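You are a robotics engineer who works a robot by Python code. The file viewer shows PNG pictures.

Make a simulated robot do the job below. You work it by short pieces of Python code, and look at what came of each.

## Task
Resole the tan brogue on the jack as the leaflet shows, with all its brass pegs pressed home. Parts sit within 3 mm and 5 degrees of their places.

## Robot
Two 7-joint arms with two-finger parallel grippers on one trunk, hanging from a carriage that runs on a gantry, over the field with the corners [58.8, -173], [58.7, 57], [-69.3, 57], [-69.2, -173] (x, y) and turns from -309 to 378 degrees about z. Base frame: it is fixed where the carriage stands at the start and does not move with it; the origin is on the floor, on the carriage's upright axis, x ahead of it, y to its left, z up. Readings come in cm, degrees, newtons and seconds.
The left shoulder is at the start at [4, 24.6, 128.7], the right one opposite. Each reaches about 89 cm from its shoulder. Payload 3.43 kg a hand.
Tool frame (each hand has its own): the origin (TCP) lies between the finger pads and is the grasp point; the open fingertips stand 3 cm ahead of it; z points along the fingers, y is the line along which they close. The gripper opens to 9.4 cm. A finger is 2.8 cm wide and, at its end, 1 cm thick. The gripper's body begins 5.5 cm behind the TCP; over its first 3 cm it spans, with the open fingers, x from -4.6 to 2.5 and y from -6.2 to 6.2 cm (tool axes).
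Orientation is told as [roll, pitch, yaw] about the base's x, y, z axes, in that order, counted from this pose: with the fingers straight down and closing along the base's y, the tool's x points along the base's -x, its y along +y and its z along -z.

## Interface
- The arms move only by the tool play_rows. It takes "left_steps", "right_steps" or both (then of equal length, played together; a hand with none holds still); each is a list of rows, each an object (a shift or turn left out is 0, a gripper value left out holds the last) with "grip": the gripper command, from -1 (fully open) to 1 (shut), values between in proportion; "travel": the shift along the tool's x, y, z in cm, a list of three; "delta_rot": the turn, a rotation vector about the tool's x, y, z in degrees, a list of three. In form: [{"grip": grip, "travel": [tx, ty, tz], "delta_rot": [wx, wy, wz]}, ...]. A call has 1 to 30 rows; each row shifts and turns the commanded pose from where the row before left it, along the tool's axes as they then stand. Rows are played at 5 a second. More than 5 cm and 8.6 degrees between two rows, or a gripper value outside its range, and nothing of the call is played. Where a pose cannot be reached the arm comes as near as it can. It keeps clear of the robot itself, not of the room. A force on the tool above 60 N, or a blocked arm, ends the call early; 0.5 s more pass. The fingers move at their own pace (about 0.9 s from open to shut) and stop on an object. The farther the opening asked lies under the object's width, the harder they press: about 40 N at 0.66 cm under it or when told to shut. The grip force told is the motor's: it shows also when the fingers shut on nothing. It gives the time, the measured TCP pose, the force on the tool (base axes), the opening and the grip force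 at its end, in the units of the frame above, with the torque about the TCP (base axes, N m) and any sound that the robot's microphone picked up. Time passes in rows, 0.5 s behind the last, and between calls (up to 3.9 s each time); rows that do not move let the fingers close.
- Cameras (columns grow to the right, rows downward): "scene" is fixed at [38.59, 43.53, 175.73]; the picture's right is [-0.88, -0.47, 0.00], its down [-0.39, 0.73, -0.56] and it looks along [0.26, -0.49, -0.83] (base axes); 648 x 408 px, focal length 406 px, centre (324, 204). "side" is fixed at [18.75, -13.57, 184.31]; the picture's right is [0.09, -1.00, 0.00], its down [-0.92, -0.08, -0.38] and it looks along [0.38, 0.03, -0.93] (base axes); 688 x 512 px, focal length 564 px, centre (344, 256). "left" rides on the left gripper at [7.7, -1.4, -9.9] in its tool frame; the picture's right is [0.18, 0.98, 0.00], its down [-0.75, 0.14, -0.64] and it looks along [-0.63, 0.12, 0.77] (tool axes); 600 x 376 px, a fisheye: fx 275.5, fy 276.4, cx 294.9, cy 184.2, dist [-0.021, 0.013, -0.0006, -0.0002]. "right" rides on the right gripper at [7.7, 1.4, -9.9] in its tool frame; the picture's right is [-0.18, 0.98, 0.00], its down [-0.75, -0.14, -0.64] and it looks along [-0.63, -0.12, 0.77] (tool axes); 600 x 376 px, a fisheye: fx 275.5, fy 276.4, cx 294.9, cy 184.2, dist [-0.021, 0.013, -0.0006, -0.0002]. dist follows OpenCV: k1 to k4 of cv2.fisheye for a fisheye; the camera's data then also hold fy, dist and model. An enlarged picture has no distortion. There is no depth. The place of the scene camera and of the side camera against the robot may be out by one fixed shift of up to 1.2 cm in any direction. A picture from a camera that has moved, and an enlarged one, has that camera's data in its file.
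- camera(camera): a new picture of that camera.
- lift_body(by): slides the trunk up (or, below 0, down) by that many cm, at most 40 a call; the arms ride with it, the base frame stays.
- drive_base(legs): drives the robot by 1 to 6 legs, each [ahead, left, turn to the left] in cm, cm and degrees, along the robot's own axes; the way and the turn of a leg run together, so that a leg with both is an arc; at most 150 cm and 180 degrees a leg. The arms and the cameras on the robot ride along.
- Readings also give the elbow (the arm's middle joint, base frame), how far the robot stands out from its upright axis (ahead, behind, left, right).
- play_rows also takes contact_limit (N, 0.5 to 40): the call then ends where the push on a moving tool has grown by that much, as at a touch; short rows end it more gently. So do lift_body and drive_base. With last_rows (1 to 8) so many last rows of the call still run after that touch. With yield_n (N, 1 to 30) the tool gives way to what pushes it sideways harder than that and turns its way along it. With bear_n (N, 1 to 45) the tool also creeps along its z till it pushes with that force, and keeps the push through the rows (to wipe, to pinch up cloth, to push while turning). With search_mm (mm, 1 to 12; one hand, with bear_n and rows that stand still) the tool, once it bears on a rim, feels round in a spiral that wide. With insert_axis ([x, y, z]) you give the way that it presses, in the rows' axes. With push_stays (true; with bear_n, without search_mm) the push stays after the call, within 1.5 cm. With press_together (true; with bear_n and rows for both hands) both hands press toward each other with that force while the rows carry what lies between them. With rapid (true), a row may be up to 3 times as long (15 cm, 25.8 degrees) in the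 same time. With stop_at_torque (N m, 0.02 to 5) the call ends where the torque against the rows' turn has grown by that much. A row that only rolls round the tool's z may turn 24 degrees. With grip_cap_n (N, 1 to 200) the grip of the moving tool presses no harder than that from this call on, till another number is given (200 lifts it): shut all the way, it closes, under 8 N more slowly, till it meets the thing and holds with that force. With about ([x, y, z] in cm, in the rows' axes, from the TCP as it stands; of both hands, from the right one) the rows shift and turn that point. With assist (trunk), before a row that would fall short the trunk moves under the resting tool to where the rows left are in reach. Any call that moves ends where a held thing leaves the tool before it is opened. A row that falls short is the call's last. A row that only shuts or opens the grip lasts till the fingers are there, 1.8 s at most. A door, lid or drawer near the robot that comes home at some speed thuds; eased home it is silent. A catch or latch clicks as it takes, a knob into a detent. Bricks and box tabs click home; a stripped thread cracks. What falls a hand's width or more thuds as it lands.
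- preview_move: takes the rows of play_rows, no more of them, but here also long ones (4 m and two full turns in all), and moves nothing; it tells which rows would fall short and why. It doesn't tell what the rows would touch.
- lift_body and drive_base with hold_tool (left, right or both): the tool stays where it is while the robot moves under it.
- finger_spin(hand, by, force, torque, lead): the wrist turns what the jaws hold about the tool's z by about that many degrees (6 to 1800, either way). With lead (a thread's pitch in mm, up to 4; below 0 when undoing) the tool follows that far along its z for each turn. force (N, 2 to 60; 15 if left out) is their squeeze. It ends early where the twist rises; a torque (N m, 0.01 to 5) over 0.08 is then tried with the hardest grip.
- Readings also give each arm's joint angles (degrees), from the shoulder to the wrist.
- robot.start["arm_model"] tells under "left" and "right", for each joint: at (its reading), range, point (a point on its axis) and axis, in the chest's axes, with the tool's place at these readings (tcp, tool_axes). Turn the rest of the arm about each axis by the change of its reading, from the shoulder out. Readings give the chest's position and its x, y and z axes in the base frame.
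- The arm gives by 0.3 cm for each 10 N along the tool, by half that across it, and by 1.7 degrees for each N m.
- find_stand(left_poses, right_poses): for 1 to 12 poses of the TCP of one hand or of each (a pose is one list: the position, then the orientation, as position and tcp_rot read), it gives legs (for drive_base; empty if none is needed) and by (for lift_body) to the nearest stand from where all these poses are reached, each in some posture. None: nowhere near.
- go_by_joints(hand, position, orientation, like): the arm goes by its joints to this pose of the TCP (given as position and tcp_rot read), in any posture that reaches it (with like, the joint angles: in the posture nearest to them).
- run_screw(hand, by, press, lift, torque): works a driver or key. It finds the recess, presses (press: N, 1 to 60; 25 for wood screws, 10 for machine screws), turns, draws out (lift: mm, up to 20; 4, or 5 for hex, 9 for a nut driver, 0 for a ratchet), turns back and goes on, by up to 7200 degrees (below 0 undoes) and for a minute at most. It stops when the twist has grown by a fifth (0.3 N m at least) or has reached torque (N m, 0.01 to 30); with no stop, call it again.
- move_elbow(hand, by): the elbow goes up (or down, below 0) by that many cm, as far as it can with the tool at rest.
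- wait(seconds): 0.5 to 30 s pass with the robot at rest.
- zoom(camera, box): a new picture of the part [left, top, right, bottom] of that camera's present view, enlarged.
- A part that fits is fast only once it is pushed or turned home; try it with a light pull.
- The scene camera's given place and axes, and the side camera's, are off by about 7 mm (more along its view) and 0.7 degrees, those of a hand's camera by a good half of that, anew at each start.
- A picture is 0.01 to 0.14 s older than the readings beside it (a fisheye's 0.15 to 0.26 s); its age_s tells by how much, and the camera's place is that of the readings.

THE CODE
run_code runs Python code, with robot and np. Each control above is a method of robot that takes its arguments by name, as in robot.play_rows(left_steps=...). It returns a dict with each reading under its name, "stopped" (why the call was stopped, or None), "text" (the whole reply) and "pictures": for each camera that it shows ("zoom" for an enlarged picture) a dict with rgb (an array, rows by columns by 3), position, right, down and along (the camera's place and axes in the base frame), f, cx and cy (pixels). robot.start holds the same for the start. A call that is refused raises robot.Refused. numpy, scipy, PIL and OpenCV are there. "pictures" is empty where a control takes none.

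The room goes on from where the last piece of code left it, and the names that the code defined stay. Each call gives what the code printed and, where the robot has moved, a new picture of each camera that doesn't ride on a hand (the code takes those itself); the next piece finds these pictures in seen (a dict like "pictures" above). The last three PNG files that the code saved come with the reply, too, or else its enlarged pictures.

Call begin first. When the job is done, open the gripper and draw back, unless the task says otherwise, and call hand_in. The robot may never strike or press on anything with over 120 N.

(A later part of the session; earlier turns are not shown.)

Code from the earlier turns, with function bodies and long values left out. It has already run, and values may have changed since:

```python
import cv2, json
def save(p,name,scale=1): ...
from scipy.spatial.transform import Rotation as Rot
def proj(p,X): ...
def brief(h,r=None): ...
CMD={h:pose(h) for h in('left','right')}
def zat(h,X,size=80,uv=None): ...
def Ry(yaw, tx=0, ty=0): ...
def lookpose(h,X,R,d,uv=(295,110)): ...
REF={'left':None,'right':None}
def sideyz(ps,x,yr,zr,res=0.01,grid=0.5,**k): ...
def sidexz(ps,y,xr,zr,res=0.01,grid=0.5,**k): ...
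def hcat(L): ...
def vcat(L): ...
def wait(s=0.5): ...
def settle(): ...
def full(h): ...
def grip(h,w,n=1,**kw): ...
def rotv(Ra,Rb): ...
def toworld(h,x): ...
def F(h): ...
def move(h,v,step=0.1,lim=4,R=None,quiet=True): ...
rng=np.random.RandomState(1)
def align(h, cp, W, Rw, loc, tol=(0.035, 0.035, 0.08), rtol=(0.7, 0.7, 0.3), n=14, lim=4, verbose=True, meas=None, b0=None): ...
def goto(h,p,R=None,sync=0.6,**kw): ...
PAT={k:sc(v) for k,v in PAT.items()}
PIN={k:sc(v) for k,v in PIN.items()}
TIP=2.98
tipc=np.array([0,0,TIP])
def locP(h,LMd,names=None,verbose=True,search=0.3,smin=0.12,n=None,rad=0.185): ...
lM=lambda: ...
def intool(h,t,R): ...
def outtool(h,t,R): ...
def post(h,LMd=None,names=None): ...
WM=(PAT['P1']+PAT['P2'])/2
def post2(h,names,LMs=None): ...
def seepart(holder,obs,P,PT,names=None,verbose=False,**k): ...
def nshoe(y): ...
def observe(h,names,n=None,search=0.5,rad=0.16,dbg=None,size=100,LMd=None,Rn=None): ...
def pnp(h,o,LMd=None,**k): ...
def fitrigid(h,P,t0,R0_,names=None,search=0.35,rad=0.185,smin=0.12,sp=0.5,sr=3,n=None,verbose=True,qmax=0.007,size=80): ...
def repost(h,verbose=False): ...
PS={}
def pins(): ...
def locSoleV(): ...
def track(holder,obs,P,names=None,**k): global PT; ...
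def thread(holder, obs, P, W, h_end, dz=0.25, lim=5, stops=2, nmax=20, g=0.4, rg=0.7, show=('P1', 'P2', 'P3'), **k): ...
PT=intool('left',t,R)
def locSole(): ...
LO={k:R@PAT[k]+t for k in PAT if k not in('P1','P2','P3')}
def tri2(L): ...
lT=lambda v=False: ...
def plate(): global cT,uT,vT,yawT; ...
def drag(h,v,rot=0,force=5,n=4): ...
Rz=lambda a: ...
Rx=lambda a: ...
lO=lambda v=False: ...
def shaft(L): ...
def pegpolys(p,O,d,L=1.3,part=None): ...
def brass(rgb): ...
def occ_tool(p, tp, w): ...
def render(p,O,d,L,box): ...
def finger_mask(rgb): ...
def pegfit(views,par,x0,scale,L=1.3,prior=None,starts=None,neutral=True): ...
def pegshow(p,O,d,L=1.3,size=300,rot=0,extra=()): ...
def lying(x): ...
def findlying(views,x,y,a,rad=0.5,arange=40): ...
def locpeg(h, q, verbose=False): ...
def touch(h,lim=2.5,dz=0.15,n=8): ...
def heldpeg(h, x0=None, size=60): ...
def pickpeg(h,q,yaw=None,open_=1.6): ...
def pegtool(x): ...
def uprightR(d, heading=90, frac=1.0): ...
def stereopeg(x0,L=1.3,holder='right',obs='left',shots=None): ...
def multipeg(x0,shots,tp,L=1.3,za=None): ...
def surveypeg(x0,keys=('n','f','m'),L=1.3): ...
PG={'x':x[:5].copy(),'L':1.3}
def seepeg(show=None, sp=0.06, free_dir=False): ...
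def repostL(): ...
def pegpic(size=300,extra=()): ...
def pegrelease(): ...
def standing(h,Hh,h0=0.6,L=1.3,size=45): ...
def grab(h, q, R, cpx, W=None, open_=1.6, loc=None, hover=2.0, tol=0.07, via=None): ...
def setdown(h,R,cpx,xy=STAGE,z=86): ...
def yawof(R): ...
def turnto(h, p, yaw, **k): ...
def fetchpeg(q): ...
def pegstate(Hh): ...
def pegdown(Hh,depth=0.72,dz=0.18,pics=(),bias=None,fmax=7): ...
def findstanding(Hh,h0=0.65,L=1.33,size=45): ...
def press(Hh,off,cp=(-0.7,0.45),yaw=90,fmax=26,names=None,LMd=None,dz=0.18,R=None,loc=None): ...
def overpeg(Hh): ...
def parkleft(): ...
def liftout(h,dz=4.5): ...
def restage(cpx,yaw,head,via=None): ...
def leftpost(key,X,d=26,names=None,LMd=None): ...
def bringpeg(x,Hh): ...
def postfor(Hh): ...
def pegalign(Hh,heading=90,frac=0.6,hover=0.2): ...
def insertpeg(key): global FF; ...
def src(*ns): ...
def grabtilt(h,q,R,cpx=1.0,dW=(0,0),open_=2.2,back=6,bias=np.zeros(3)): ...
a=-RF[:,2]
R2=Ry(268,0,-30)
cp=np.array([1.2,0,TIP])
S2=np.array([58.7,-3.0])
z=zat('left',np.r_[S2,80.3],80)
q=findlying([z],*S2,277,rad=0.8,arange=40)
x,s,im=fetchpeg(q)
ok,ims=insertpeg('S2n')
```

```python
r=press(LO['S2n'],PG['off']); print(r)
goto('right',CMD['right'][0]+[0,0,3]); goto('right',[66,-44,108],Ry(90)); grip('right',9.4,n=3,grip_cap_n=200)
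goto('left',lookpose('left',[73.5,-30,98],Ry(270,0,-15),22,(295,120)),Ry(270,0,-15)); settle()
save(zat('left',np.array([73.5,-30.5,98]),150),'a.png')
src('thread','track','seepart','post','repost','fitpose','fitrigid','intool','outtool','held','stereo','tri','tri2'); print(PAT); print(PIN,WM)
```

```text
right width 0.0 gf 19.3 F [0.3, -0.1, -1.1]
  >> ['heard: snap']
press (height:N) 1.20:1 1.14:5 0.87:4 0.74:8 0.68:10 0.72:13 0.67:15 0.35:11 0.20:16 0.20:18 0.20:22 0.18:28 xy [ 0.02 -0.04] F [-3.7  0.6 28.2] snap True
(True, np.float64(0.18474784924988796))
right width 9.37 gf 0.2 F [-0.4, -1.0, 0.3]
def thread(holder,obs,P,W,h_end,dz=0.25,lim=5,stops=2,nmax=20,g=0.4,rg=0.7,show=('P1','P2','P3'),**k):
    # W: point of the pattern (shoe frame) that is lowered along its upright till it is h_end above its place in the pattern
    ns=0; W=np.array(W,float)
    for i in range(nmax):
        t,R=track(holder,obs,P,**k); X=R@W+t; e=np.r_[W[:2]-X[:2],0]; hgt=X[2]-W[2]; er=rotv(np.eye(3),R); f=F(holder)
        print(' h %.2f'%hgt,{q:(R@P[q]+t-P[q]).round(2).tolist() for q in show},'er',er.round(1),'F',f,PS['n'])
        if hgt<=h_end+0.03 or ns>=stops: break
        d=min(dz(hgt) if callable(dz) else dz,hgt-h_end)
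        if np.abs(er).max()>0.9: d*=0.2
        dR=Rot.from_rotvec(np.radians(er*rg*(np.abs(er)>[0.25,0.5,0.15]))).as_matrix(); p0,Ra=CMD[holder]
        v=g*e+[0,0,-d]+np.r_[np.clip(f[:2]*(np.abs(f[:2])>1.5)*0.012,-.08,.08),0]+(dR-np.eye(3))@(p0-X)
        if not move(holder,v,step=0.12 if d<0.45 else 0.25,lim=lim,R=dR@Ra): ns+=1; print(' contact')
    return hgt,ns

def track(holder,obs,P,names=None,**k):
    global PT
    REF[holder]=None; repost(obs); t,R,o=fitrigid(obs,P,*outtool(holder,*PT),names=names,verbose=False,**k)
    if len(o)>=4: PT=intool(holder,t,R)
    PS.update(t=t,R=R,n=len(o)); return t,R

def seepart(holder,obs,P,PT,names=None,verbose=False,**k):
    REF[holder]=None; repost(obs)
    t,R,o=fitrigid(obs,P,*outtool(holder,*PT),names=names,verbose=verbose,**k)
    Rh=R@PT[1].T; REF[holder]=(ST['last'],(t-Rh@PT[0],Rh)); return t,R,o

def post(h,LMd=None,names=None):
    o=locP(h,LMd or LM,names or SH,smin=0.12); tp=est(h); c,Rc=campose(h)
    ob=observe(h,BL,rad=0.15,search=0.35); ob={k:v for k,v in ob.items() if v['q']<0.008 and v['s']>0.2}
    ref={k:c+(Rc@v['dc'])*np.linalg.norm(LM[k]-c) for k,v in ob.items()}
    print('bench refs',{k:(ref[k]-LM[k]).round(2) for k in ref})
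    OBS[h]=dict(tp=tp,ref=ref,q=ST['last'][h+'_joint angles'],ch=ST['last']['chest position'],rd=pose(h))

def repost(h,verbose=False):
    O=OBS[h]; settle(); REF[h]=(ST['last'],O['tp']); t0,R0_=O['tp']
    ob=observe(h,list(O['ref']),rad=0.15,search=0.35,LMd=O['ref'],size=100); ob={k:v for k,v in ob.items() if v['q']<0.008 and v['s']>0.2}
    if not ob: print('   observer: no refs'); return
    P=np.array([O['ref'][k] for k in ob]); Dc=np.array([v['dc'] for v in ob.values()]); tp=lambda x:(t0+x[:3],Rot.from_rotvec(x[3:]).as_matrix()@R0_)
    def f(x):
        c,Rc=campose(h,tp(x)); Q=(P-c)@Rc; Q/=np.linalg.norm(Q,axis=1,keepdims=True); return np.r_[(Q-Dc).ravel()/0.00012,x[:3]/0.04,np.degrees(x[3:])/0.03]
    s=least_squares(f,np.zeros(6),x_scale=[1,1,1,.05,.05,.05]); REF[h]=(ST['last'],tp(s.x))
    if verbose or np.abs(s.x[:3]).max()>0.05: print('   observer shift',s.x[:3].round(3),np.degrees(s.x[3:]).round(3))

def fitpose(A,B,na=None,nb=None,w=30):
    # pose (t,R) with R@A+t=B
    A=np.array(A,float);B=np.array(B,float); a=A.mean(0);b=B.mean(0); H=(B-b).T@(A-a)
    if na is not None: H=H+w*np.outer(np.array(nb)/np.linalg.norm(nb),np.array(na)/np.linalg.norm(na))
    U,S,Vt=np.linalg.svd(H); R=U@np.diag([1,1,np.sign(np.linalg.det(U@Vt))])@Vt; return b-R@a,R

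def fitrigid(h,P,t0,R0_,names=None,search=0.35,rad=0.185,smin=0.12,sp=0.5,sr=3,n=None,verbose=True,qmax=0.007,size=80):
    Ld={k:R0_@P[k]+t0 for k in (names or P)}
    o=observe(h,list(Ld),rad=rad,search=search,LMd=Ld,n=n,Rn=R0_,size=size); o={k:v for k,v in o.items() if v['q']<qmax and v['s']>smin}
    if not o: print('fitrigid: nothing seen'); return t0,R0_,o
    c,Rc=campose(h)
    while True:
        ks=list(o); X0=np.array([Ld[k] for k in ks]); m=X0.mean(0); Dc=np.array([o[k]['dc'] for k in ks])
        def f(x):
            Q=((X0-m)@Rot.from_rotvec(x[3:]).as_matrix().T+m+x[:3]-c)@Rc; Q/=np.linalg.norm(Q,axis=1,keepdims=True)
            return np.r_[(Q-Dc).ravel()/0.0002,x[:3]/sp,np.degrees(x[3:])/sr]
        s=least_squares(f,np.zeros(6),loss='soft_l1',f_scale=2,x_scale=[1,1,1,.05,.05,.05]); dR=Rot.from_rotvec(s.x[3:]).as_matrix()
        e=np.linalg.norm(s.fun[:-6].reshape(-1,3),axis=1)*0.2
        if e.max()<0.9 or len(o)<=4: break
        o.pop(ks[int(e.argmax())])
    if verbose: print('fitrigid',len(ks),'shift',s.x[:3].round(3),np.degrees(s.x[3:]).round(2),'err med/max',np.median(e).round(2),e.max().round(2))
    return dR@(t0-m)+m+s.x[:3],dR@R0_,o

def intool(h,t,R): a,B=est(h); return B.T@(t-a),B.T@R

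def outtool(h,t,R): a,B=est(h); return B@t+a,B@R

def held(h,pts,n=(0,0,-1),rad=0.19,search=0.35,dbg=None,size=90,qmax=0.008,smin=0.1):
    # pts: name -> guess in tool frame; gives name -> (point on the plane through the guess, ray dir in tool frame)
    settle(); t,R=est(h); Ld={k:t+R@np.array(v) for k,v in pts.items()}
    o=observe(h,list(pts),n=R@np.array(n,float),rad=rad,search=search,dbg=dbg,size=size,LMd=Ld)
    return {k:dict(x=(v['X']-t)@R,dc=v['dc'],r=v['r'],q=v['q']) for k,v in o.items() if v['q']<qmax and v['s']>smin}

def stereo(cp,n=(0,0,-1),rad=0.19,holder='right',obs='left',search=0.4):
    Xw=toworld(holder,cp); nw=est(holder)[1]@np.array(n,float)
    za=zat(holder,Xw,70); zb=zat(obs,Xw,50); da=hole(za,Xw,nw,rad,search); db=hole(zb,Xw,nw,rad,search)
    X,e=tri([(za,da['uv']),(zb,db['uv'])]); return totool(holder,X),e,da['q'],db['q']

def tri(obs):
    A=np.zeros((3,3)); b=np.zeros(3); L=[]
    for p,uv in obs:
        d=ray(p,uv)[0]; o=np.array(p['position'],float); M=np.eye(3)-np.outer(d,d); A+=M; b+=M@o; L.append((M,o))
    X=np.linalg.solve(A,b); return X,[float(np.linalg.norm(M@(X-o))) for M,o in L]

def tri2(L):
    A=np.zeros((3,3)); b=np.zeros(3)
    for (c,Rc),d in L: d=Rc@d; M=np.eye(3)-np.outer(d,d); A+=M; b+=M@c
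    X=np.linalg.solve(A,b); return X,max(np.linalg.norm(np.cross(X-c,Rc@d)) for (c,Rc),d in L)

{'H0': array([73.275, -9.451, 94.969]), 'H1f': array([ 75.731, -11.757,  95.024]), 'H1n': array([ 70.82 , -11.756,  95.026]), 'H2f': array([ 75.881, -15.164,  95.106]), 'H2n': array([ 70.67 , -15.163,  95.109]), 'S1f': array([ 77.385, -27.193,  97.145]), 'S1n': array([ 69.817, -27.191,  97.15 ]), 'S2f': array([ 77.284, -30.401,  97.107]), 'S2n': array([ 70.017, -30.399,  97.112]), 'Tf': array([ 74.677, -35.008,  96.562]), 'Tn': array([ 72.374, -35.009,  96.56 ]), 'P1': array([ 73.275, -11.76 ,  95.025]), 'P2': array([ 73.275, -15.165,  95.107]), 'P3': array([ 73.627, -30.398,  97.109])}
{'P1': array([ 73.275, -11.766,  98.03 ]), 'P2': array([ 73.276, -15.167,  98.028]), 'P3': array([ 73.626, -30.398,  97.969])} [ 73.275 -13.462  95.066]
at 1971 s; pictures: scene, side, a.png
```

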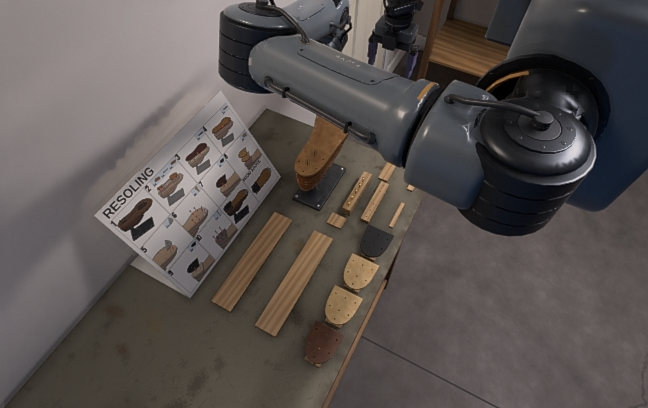

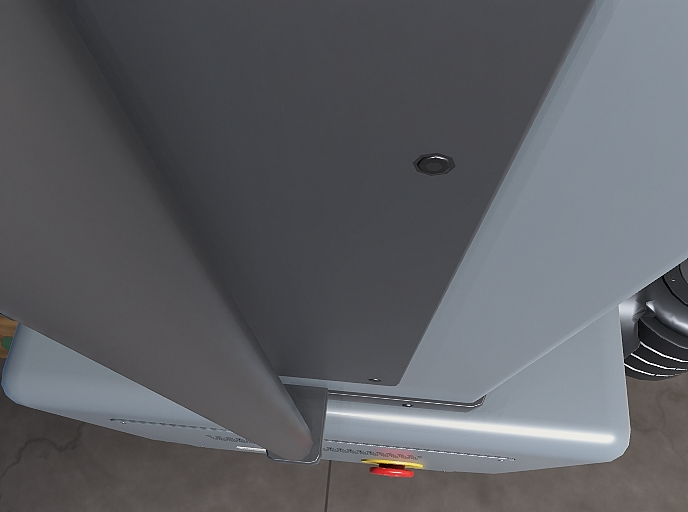

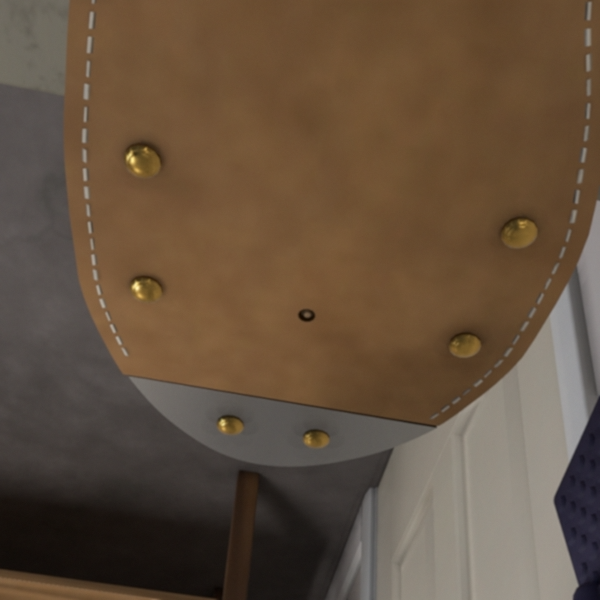

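```python
goto('left',[70,0,112],Ry(270)); goto('left',[66,5,112],Ry(180)) if False else None
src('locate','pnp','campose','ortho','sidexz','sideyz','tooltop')
goto('left',[52,19,98],Ry(270,0,10)); settle(); REF['left']=None
save(full('left'),'a.png'); z=zat('left',np.array([51,22,81.8]),200); save(z,'b.png')
```

```text
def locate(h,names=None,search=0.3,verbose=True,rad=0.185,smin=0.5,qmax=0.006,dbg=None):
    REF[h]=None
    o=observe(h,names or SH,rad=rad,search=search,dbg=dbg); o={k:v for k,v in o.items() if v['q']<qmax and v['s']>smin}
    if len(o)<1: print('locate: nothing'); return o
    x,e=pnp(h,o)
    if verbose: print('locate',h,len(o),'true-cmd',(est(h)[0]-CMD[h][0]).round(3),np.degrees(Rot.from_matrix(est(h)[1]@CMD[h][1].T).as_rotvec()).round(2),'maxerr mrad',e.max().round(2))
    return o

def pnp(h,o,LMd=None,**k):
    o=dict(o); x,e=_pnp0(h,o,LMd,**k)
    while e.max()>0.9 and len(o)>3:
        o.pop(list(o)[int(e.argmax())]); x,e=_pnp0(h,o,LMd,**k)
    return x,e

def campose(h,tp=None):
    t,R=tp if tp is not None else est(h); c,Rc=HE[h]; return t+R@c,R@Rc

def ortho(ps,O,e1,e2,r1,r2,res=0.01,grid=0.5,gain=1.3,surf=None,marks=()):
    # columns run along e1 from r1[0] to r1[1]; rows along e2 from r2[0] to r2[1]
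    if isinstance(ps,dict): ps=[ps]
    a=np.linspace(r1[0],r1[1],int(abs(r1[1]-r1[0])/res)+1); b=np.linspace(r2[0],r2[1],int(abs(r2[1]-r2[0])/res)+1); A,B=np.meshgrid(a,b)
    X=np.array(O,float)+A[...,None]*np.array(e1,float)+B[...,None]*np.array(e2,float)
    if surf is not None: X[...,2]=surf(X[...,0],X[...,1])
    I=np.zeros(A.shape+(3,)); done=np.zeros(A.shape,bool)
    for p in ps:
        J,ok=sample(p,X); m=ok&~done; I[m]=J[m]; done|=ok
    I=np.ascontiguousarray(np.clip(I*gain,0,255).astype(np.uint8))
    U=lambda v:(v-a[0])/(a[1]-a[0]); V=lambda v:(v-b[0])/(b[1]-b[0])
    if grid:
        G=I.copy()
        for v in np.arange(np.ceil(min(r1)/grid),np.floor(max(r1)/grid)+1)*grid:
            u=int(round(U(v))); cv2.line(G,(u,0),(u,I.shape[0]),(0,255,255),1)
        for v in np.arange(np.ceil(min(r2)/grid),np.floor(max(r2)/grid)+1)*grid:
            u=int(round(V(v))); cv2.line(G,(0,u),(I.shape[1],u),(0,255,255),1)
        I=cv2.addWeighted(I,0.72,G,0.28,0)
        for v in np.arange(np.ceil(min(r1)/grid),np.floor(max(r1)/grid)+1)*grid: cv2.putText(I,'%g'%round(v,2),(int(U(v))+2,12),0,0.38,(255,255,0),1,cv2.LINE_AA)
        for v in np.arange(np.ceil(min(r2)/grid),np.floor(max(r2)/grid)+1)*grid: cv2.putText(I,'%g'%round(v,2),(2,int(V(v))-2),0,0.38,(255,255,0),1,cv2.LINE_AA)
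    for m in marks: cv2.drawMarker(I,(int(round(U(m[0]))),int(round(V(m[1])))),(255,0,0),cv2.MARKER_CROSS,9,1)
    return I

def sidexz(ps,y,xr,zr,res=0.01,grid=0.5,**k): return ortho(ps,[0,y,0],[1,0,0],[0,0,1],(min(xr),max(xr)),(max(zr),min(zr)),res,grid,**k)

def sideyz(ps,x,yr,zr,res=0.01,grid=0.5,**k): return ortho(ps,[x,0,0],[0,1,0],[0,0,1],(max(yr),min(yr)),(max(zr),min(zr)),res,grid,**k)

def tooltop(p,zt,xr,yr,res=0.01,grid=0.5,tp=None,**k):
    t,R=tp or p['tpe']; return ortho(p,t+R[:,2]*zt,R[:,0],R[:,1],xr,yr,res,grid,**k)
at 1978 s; pictures: scene, side, a.png, b.png
```

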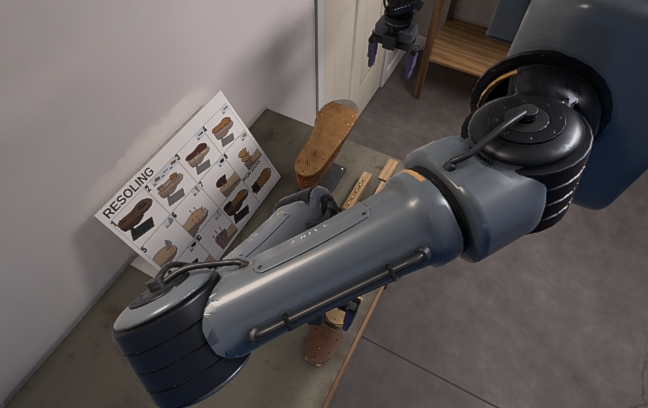

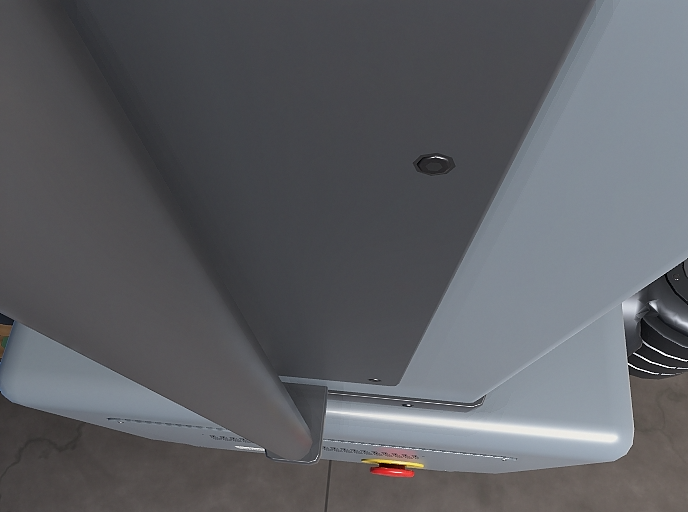

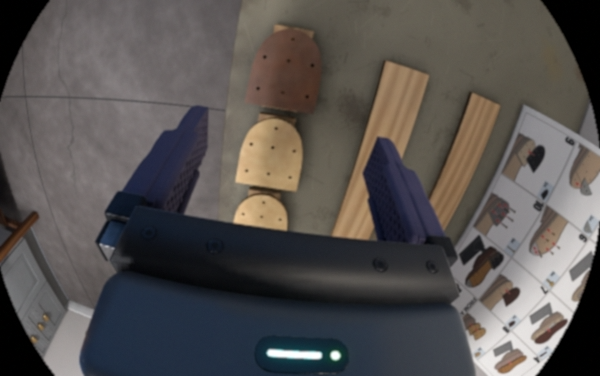

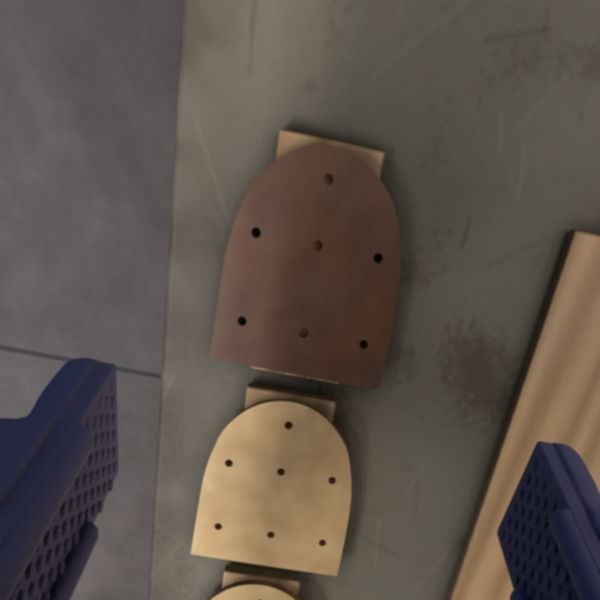

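```python
HK=['H0','H1f','H1n','H2f','H2n','P1','P2']
PH={k:np.r_[PAT[k][:2],96.0] for k in HK}; WH=(PH['P1']+PH['P2'])/2
LIFT={}
def findlift(h,name,h0xy,z=81.8,search=0.8):
    REF[h]=None; t=np.r_[h0xy,z]-PH['H0']; R=np.eye(3)
    t,R,o=fitrigid(h,PH,t,R,search=search,sp=1.5,sr=3,smin=0.06,size=110,qmax=0.01); t,R,o=fitrigid(h,PH,t,R,search=0.3,sp=1.0,sr=3,smin=0.06,size=110,qmax=0.01)
    LIFT[name]=(t,R); print(name,'mid',(R@WH+t).round(2),'rot',rotv(R,np.eye(3)).round(2),'r',np.round([v['r'] for v in o.values()],3)); return o
o=findlift('left','brown',(51.1,25.2)); o=findlift('left','tan1',(51.2,15.4))
goto('left',[52,0,98],Ry(270,0,10)); settle()
o=findlift('left','tan2',(51.2,5.6)); o=findlift('left','black',(51.2,-4.3))
save(zat('left',np.array([51,-3,81.8]),200),'a.png')
goto('left',[60,8,100],Ry(225)); goto('left',[62,17,95],Ry(180,0,-10)); settle(); REF['left']=None; save(full('left'),'b.png')
z=zat('left',np.array([53,22,81.5]),150); save(z,'c.png')
```

```text
fitrigid 7 shift [ 0.148 -0.139 -0.692] [ 0.86 -0.24  0.03] err med/max 0.06 0.09
fitrigid 7 shift [-0.001 -0.002  0.001] [ 0.04  0.04 -0.  ] err med/max 0.05 0.1
brown mid [51.25 21.05 81.1 ] rot [ 0.9  -0.21  0.03] r [0.189 0.179 0.182 0.182 0.182 0.19  0.19 ]
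fitrigid 7 shift [ 0.054 -0.157 -0.667] [-0.06  0.03 -0.01] err med/max 0.03 0.1
fitrigid 7 shift [-0.005 -0.003 -0.022] [ 0.01  0.01 -0.01] err med/max 0.03 0.09
tan1 mid [51.25 11.23 81.11] rot [-0.04  0.04 -0.02] r [0.185 0.183 0.182 0.182 0.181 0.184 0.182]
fitrigid 7 shift [ 0.118 -0.061 -0.499] [-0.96  0.15 -0.04] err med/max 0.05 0.11
fitrigid 7 shift [ 0.003 -0.001  0.017] [-0.05 -0.02 -0.  ] err med/max 0.05 0.08
tan2 mid [51.32  1.53 81.33] rot [-1.01  0.14 -0.04] r [0.187 0.178 0.18  0.182 0.182 0.185 0.183]
fitrigid 7 shift [ 0.118  0.02  -0.332] [-0.08  0.1  -0.06] err med/max 0.02 0.1
fitrigid 7 shift [ 0.    -0.    -0.001] [0. 0. 0.] err med/max 0.02 0.08
black mid [51.32 -8.29 81.47] rot [-0.08  0.1  -0.05] r [0.184 0.183 0.182 0.18  0.179 0.184 0.181]
at 1986 s; pictures: scene, side, a.png, b.png, c.png
```

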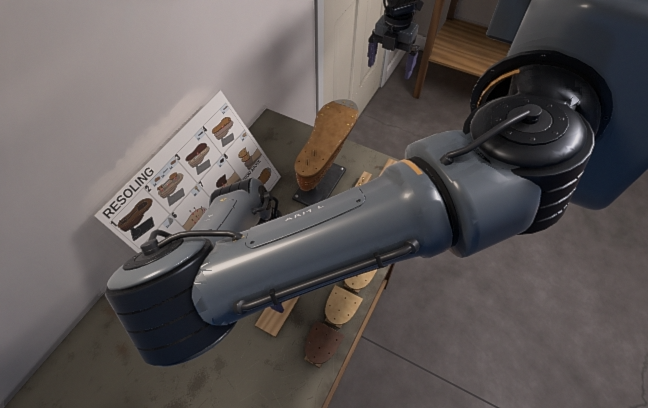

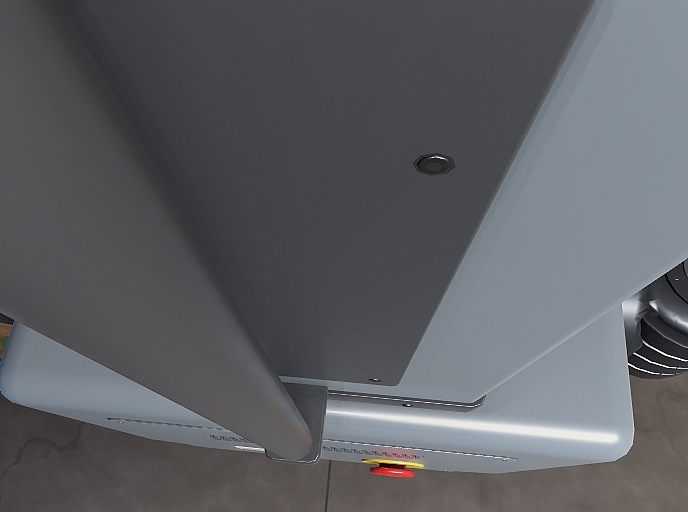

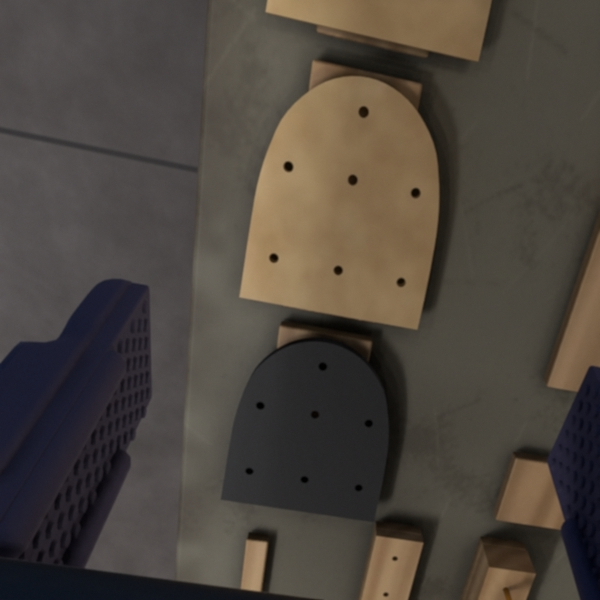

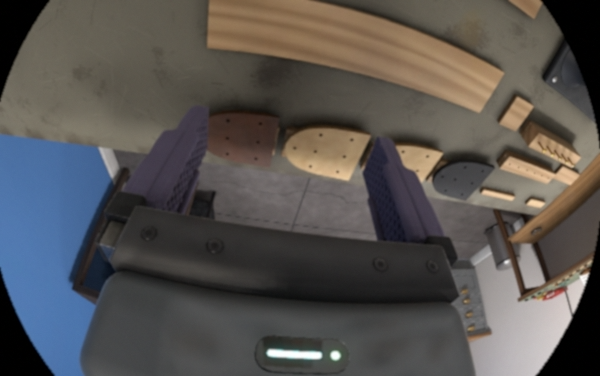

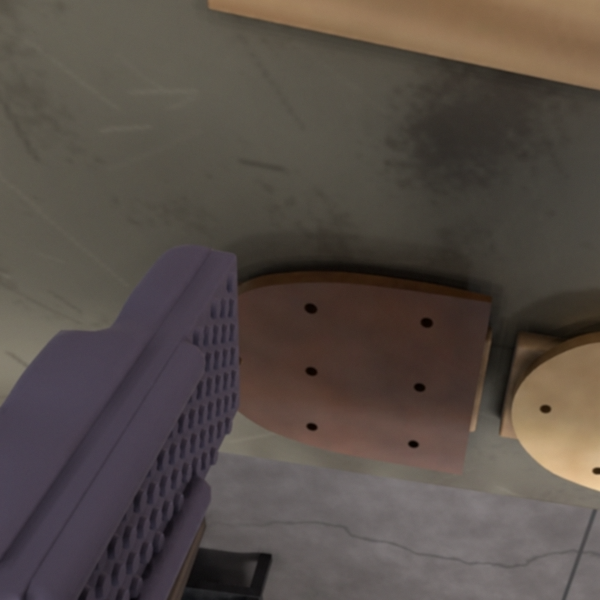

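```python
ims=[]
Rl=Ry(180,0,-35)
for nm,y in (('brown',21),('tan1',11.2),('tan2',1.5)):
    goto('left',[63,y+2.0,88],Rl); settle()
    t,R=LIFT[nm]; REF['left']=None; t2,R2,o=fitrigid('left',PH,t,R,search=0.4,sp=0.5,sr=3,smin=0.05,size=110,qmax=0.012,verbose=False); print(nm,len(o),(R2@WH+t2).round(2),rotv(R2,np.eye(3)).round(2))
    z=zat('left',np.array([54,y+1,81]),150); ims.append(sideyz(z,54.75,(y-4.2,y+5.8),(79.6,82.4),0.008,0.5))
save(vcat(ims),'a.png'); save(z,'b.png')
```

```text
brown 7 [51.31 21.16 81.27] [ 1.33 -0.03 -0.04]
tan1 7 [51.22 11.32 81.29] [-0.05 -0.1   0.08]
tan2 7 [51.31  1.49 81.23] [-0.03 -0.   -0.02]
at 1993 s; pictures: scene, side, a.png, b.png
```

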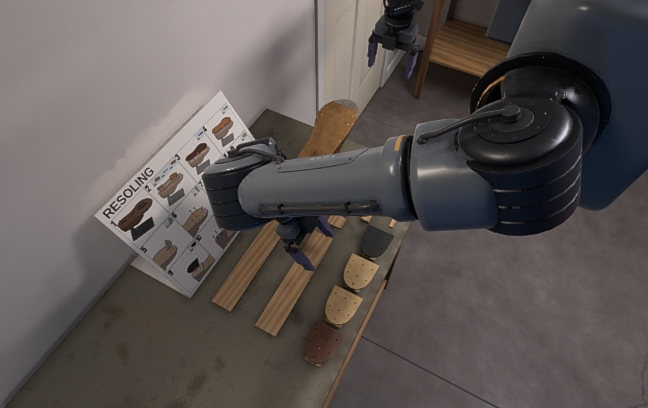

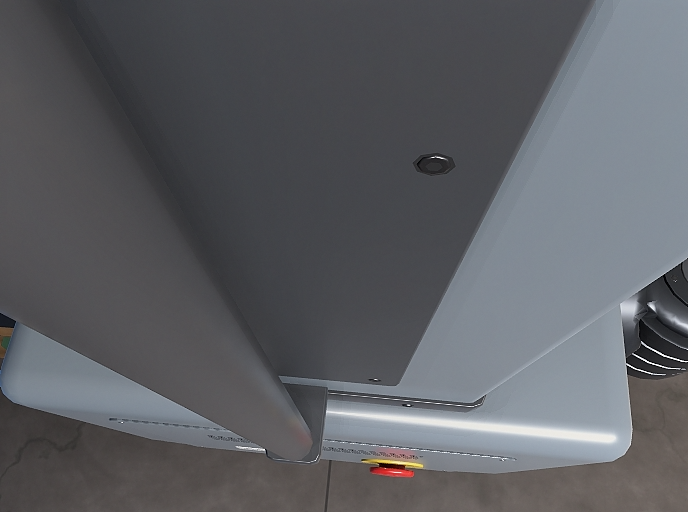

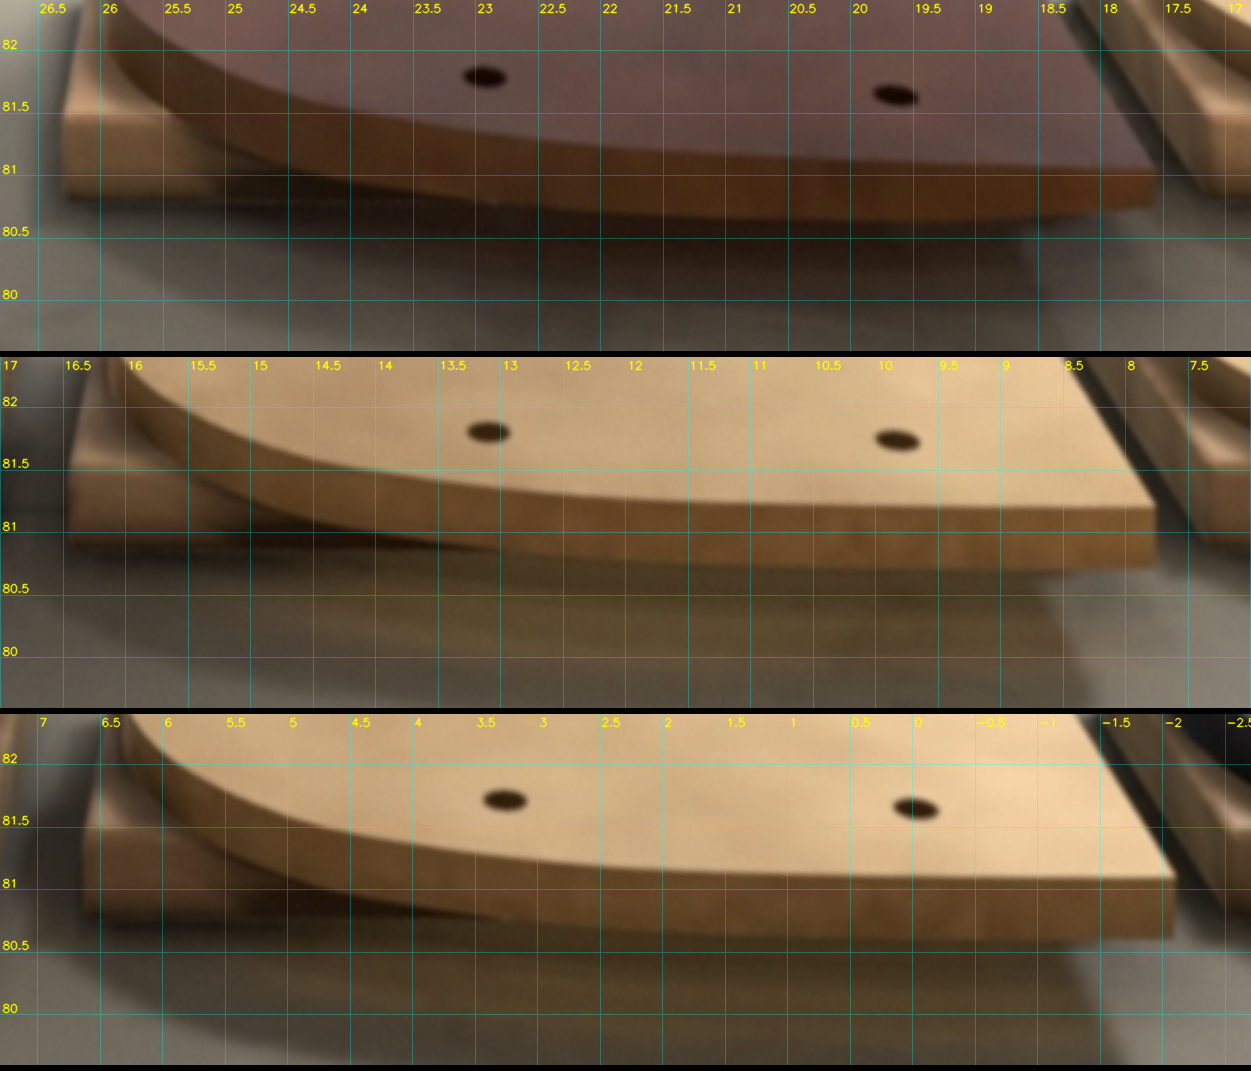

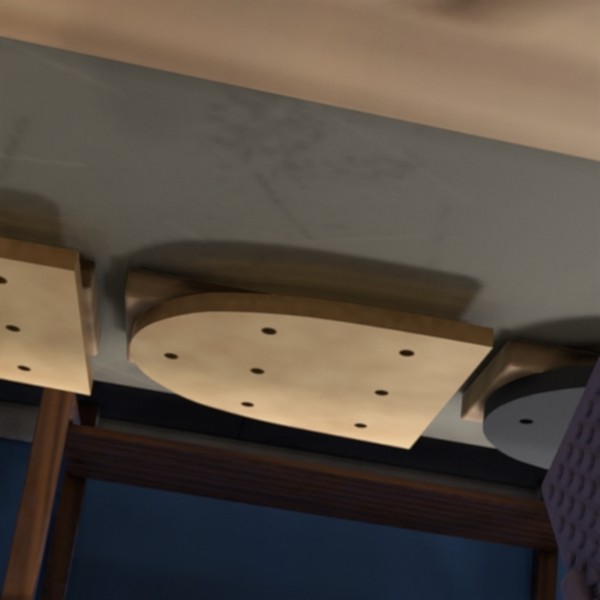

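```python
def setlift(nm,mid,rx=0):
    R=Rot.from_rotvec(np.radians([rx,0,0])).as_matrix(); LIFT[nm]=(np.array(mid,float)-R@WH,R)
setlift('brown',(51.28,21.12,81.25),1.33); setlift('tan1',(51.27,11.3,81.25)); setlift('tan2',(51.3,1.5,81.25)); setlift('black',(51.3,-8.3,81.35))
def picklift(nm,depth=0.40,dy=-0.7,cap=15,smin=0.05):
    global PT
    t,R=LIFT[nm]; Ld={k:R@PH[k]+t for k in HK}; mid=R@WH+t; Rg=Ry(270); W=mid+[0,dy,-depth]
    grip('left',9.0,n=2,grip_cap_n=200)
    goto('left',W+[0,0,8]-Rg@tipc,Rg); goto('left',W+[0,0,2]-Rg@tipc,Rg,step=1.2,contact_limit=4)
    lp=lambda:locP('left',Ld,verbose=False,search=0.4,smin=smin)
    align('left',tipc,W+[0,0,0.9],Rg,lp,tol=0.15,rtol=1,n=3,lim=3)
    e,er=align('left',tipc,W,Rg,lp,tol=(0.06,0.12,0.04),rtol=(0.5,0.3,0.4),n=10,lim=3)
    grip('left',7.5,n=2); grip('left',0,n=3,grip_cap_n=cap); settle(); lp(); print('tip vs top',(toworld('left',tipc)-mid).round(2))
    PT=intool('left',t,R)
    move('left',[0,0,1.2],lim=None,step=0.25); settle(); REF['left']=None
    t2,R2,o=fitrigid('left',PH,*outtool('left',*PT),smin=smin); PT=intool('left',t2,R2); print('mid in tool',(PT[1]@WH+PT[0]).round(2),'tilt',rotv(R2,np.eye(3)).round(2)); brief('left')
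goto('left',[58,14,98],Ry(225)); goto('left',[52,20,95],Ry(270))
picklift('brown'); save(full('left'),'a.png')
```

```text
left width 9.0 gf 0.0 F [0.2, 0.3, -0.3]
align 1 err [-0.043  0.052  0.041] [ 0.4  -0.02  0.07] F [-0.1  0.   1.2]
align 1 err [-0.059 -0.082 -0.031] [-0.1   0.11  0.1 ] F [ 0.6 -0.4 -0.4]
left width 7.5 gf 0.1 F [-0.2, -0.1, 0.2]
left width 7.35 gf 12.2 F [0.7, -0.1, 0.0]
tip vs top [ 0.   -0.65 -0.37]
fitrigid 6 shift [-0.    -0.004 -0.013] [-0.12  0.1   0.01] err med/max 0.1 0.22
mid in tool [ 0.64 -0.01  2.62] tilt [1.3  0.12 0.52]
left pos [51.23, 20.36, 85.03] rot [0.2, 0.1, -90.2] F [-0.2, 0.3, -0.2] T [0.0, -0.04, 0.02] w 7.35 gf 12.3 q [48.6, 61.7, -116.0, 110.4, -31.2, -36.4, 32.9] stop None
at 2013 s; pictures: scene, side, a.png
```

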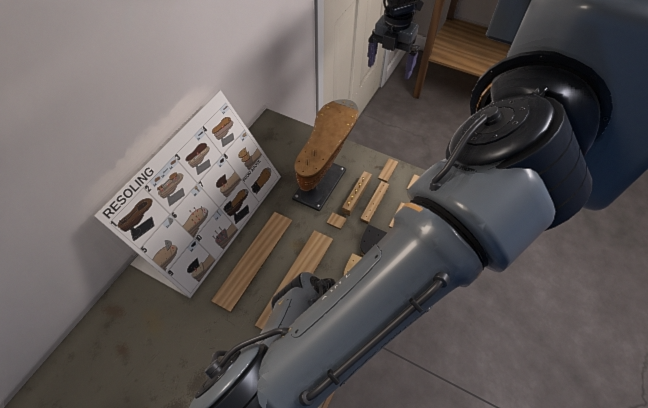

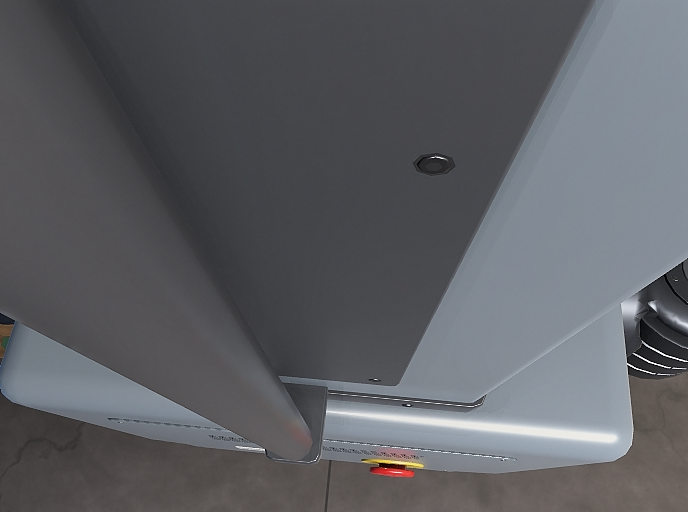

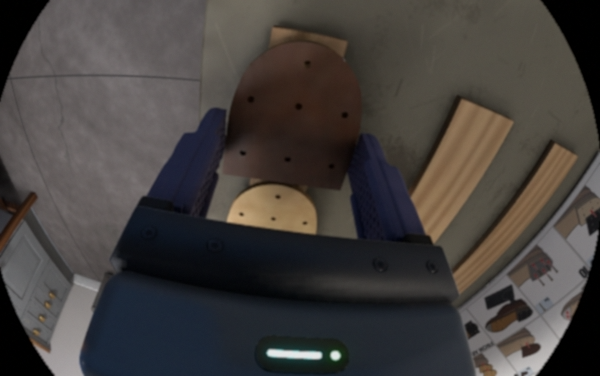

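```python
goto('left',CMD['left'][0]+[0,0,8],step=1.5); goto('left',[66,4,108],step=2)
RO=Ry(90,0,-22); goto('right',[73.3,-31,108],RO); settle()
HH=['H0','H1f','H1n','H2f','H2n']
post('right',LO,HH+['P3']); save(full('right'),'a.png')
z=zat('right',np.array([73.3,-13,97]),90); I=z['rgb'].copy()
for X in (PIN['P1'],PIN['P2']):
    u=proj(z,X)[0]; cv2.drawMarker(I,(int(round(u[0])),int(round(u[1]))),(255,0,0),cv2.MARKER_CROSS,7,1)
save(I,'b.png')
```

```text
locP right ['H1f', 'H1n', 'H2f', 'H2n', 'P3'] true-cmd [0.029 0.047 0.067] maxerr 0.12
bench refs {'B1': array([ 0.16,  0.07, -0.01]), 'B2': array([ 0.15,  0.07, -0.02]), 'B3': array([ 0.15,  0.06, -0.02]), 'B4': array([ 0.14,  0.06, -0.03]), 'B5': array([ 0.13,  0.06, -0.03])}
at 2022 s; pictures: scene, side, a.png, b.png
```

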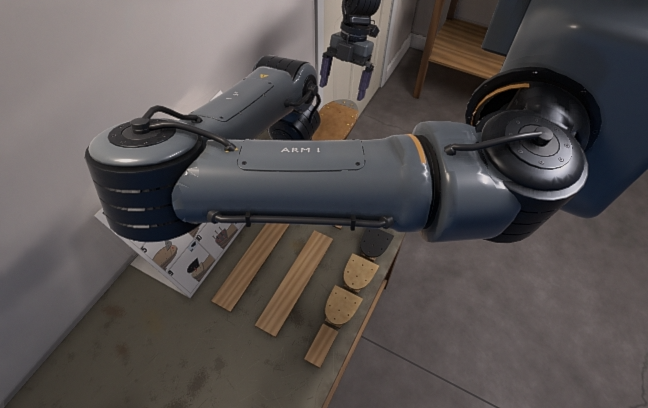

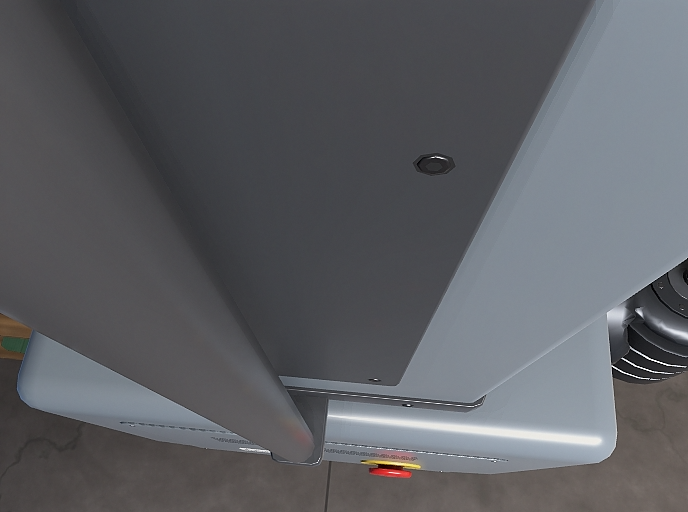

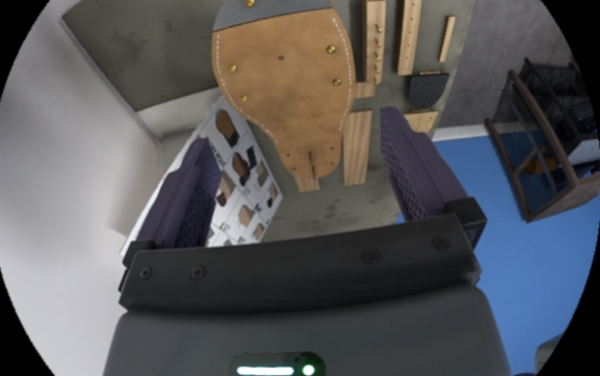

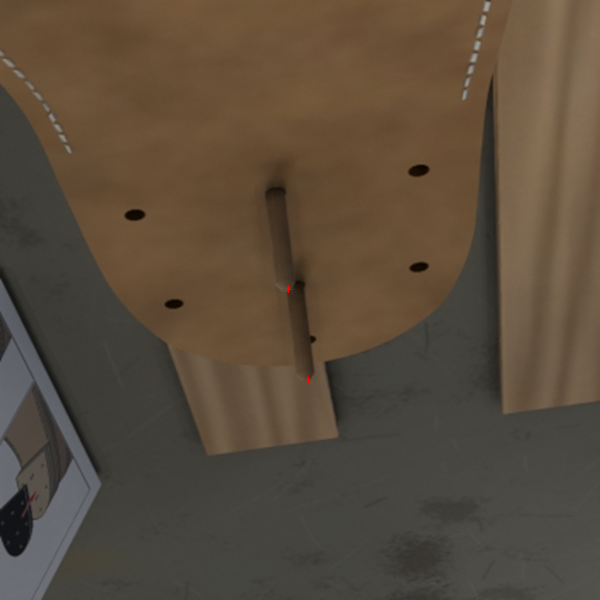

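```python
z=zat('right',np.array([73.3,-13.5,97.2]),60)
save(hcat([sidexz(z,PIN[k][1],(72.5,74.1),(95.6,98.6),0.004,0.2,gain=2.0,marks=[(PIN[k][0],PIN[k][2])]) for k in ('P1','P2')]),'a.png')
```

```text
at 2022 s; pictures: a.png
```

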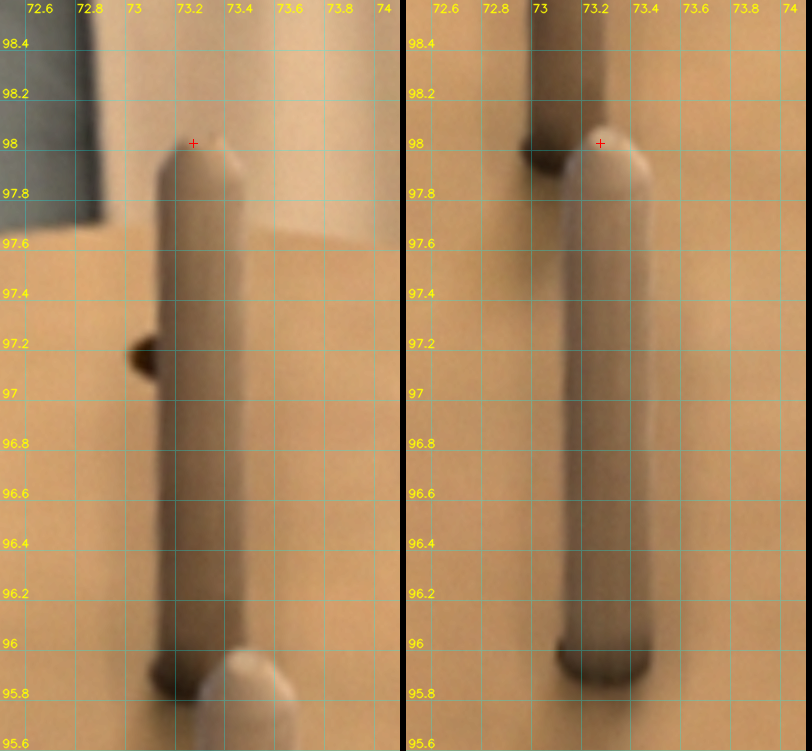

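```python
dlt=np.array([0.025,0.01,0]); PH={k:v+dlt for k,v in PH.items()}; WH=WH+dlt; PT=(PT[0]-PT[1]@dlt,PT[1])
for nm in LIFT: LIFT[nm]=(LIFT[nm][0]-LIFT[nm][1]@dlt,LIFT[nm][1])
KW=dict(smin=0.05,qmax=0.012,search=0.4,size=70,sr=1.0)
def liftover(h,step=1.5,**k):
    Rh=PT[1].T; cp=PT[1]@WH+PT[0]; return goto('left',WH+[0,0,h]-Rh@cp,Rh,step=step,**k)
def liftalign(h,tol=(0.035,0.045,0.09),n=12):
    def meas():
        t,R=track('left','right',PH,**KW); return R@WH+t
    for i in range(n+1):
        settle(); X=meas(); R=PS['R']; e=WH+[0,0,h]-X; er=rotv(np.eye(3),R)
        good=(np.abs(e)<=tol).all() and (np.abs(er)<=[0.6,0.6,0.4]).all()
        if good or i==n: break
        dR=Rot.from_rotvec(np.radians(er*0.8*(np.abs(er)>[0.25,0.3,0.15]))).as_matrix(); p0,Ra=CMD['left']
        if not move('left',(0.9 if i==0 else 0.6)*e+(dR-np.eye(3))@(p0-X)+rng.randn(3)*0.01,step=0.15,lim=3,R=dR@Ra): print('contact',F('left'))
    print('liftalign',i,'err',e.round(3),er.round(2),'n',PS['n']); return good
def liftpic(size=90):
    z=zat('right',np.array([73.3,-13,98]),size); I=np.clip(z['rgb']*1.4,0,255).astype(np.uint8)
    for k in HK:
        u=proj(z,PS['R']@PH[k]+PS['t'])[0]; cv2.drawMarker(I,(int(round(u[0])),int(round(u[1]))),(255,0,0),cv2.MARKER_CROSS,5,1)
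    return I[::-1,::-1]
liftover(7.5); liftover(4,step=1,contact_limit=3); liftalign(3.6,tol=0.15,n=2); good=liftalign(2.85); save(liftpic(),'a.png')
```

```text
liftalign 1 err [-0.041 -0.121 -0.045] [ 0.18 -0.09  0.3 ] n 7
liftalign 2 err [-0.001  0.012 -0.006] [ 0.19 -0.09 -0.22] n 7
at 2033 s; pictures: scene, side, a.png
```

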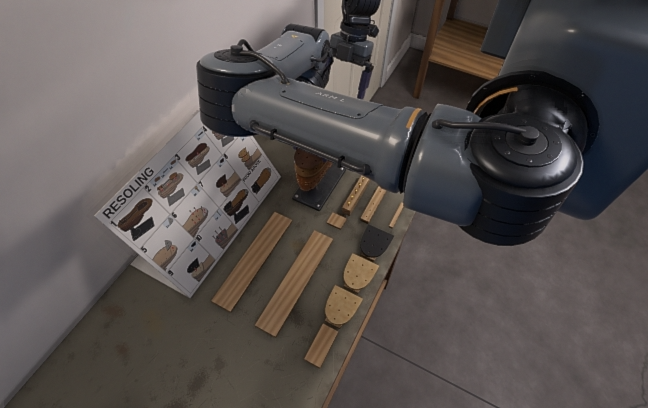

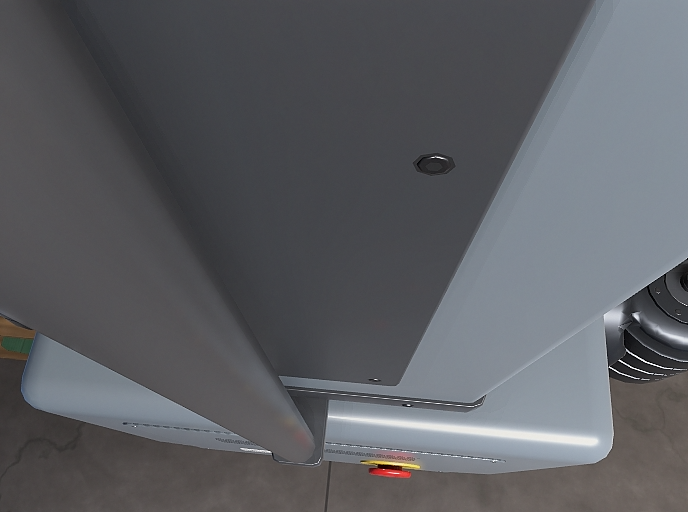

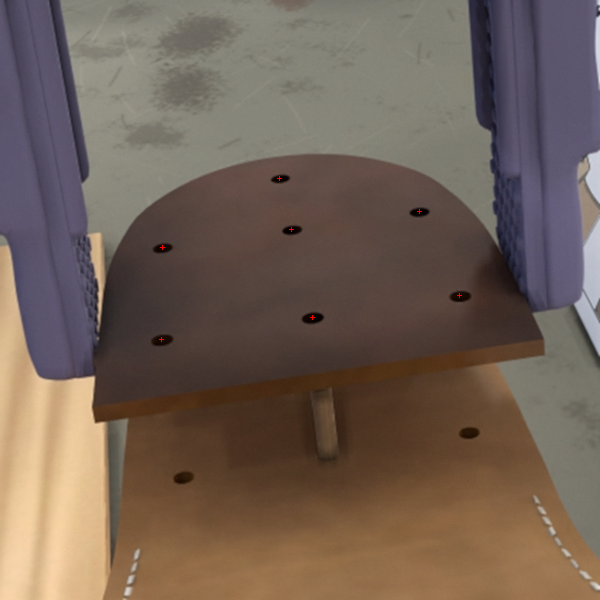

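```python
hgt,ns=thread('left','right',PH,WH,1.7,dz=0.2,lim=4,stops=1,g=0.5,show=('P1','P2'),**KW); save(liftpic(),'a.png')
```

```text
h 2.86 {'P1': [-0.01, -0.01, 2.85], 'P2': [0.01, -0.01, 2.86]} er [ 0.2 -0.1 -0.2] F [ 0.6  0.6 -1. ] 7
 h 2.63 {'P1': [0.06, -0.1, 2.63], 'P2': [0.04, -0.1, 2.64]} er [ 0.2 -0.1  0.3] F [ 0.4  0.8 -0.8] 7
 h 2.46 {'P1': [-0.0, -0.06, 2.48], 'P2': [-0.02, -0.06, 2.45]} er [-0.6 -0.1  0.3] F [0.8 0.7 0.9] 7
 h 2.17 {'P1': [0.02, 0.01, 2.18], 'P2': [0.02, 0.01, 2.16]} er [-0.3  0.  -0. ] F [ 0.5  0.2 -0.2] 7
 h 2.00 {'P1': [0.02, -0.01, 2.01], 'P2': [0.02, -0.01, 1.99]} er [-0.3  0.  -0. ] F [-0.7 -0.5 -1. ] 7
 h 1.82 {'P1': [0.02, 0.01, 1.81], 'P2': [0.02, 0.01, 1.82]} er [ 0.3 -0.4 -0. ] F [ 0.7 -2.9  1. ] 6
 h 1.72 {'P1': [-0.02, 0.02, 1.71], 'P2': [-0.02, 0.02, 1.72]} er [ 0.2 -0.4  0. ] F [-0.4 -2.7  0. ] 5
at 2043 s; pictures: scene, side, a.png
```

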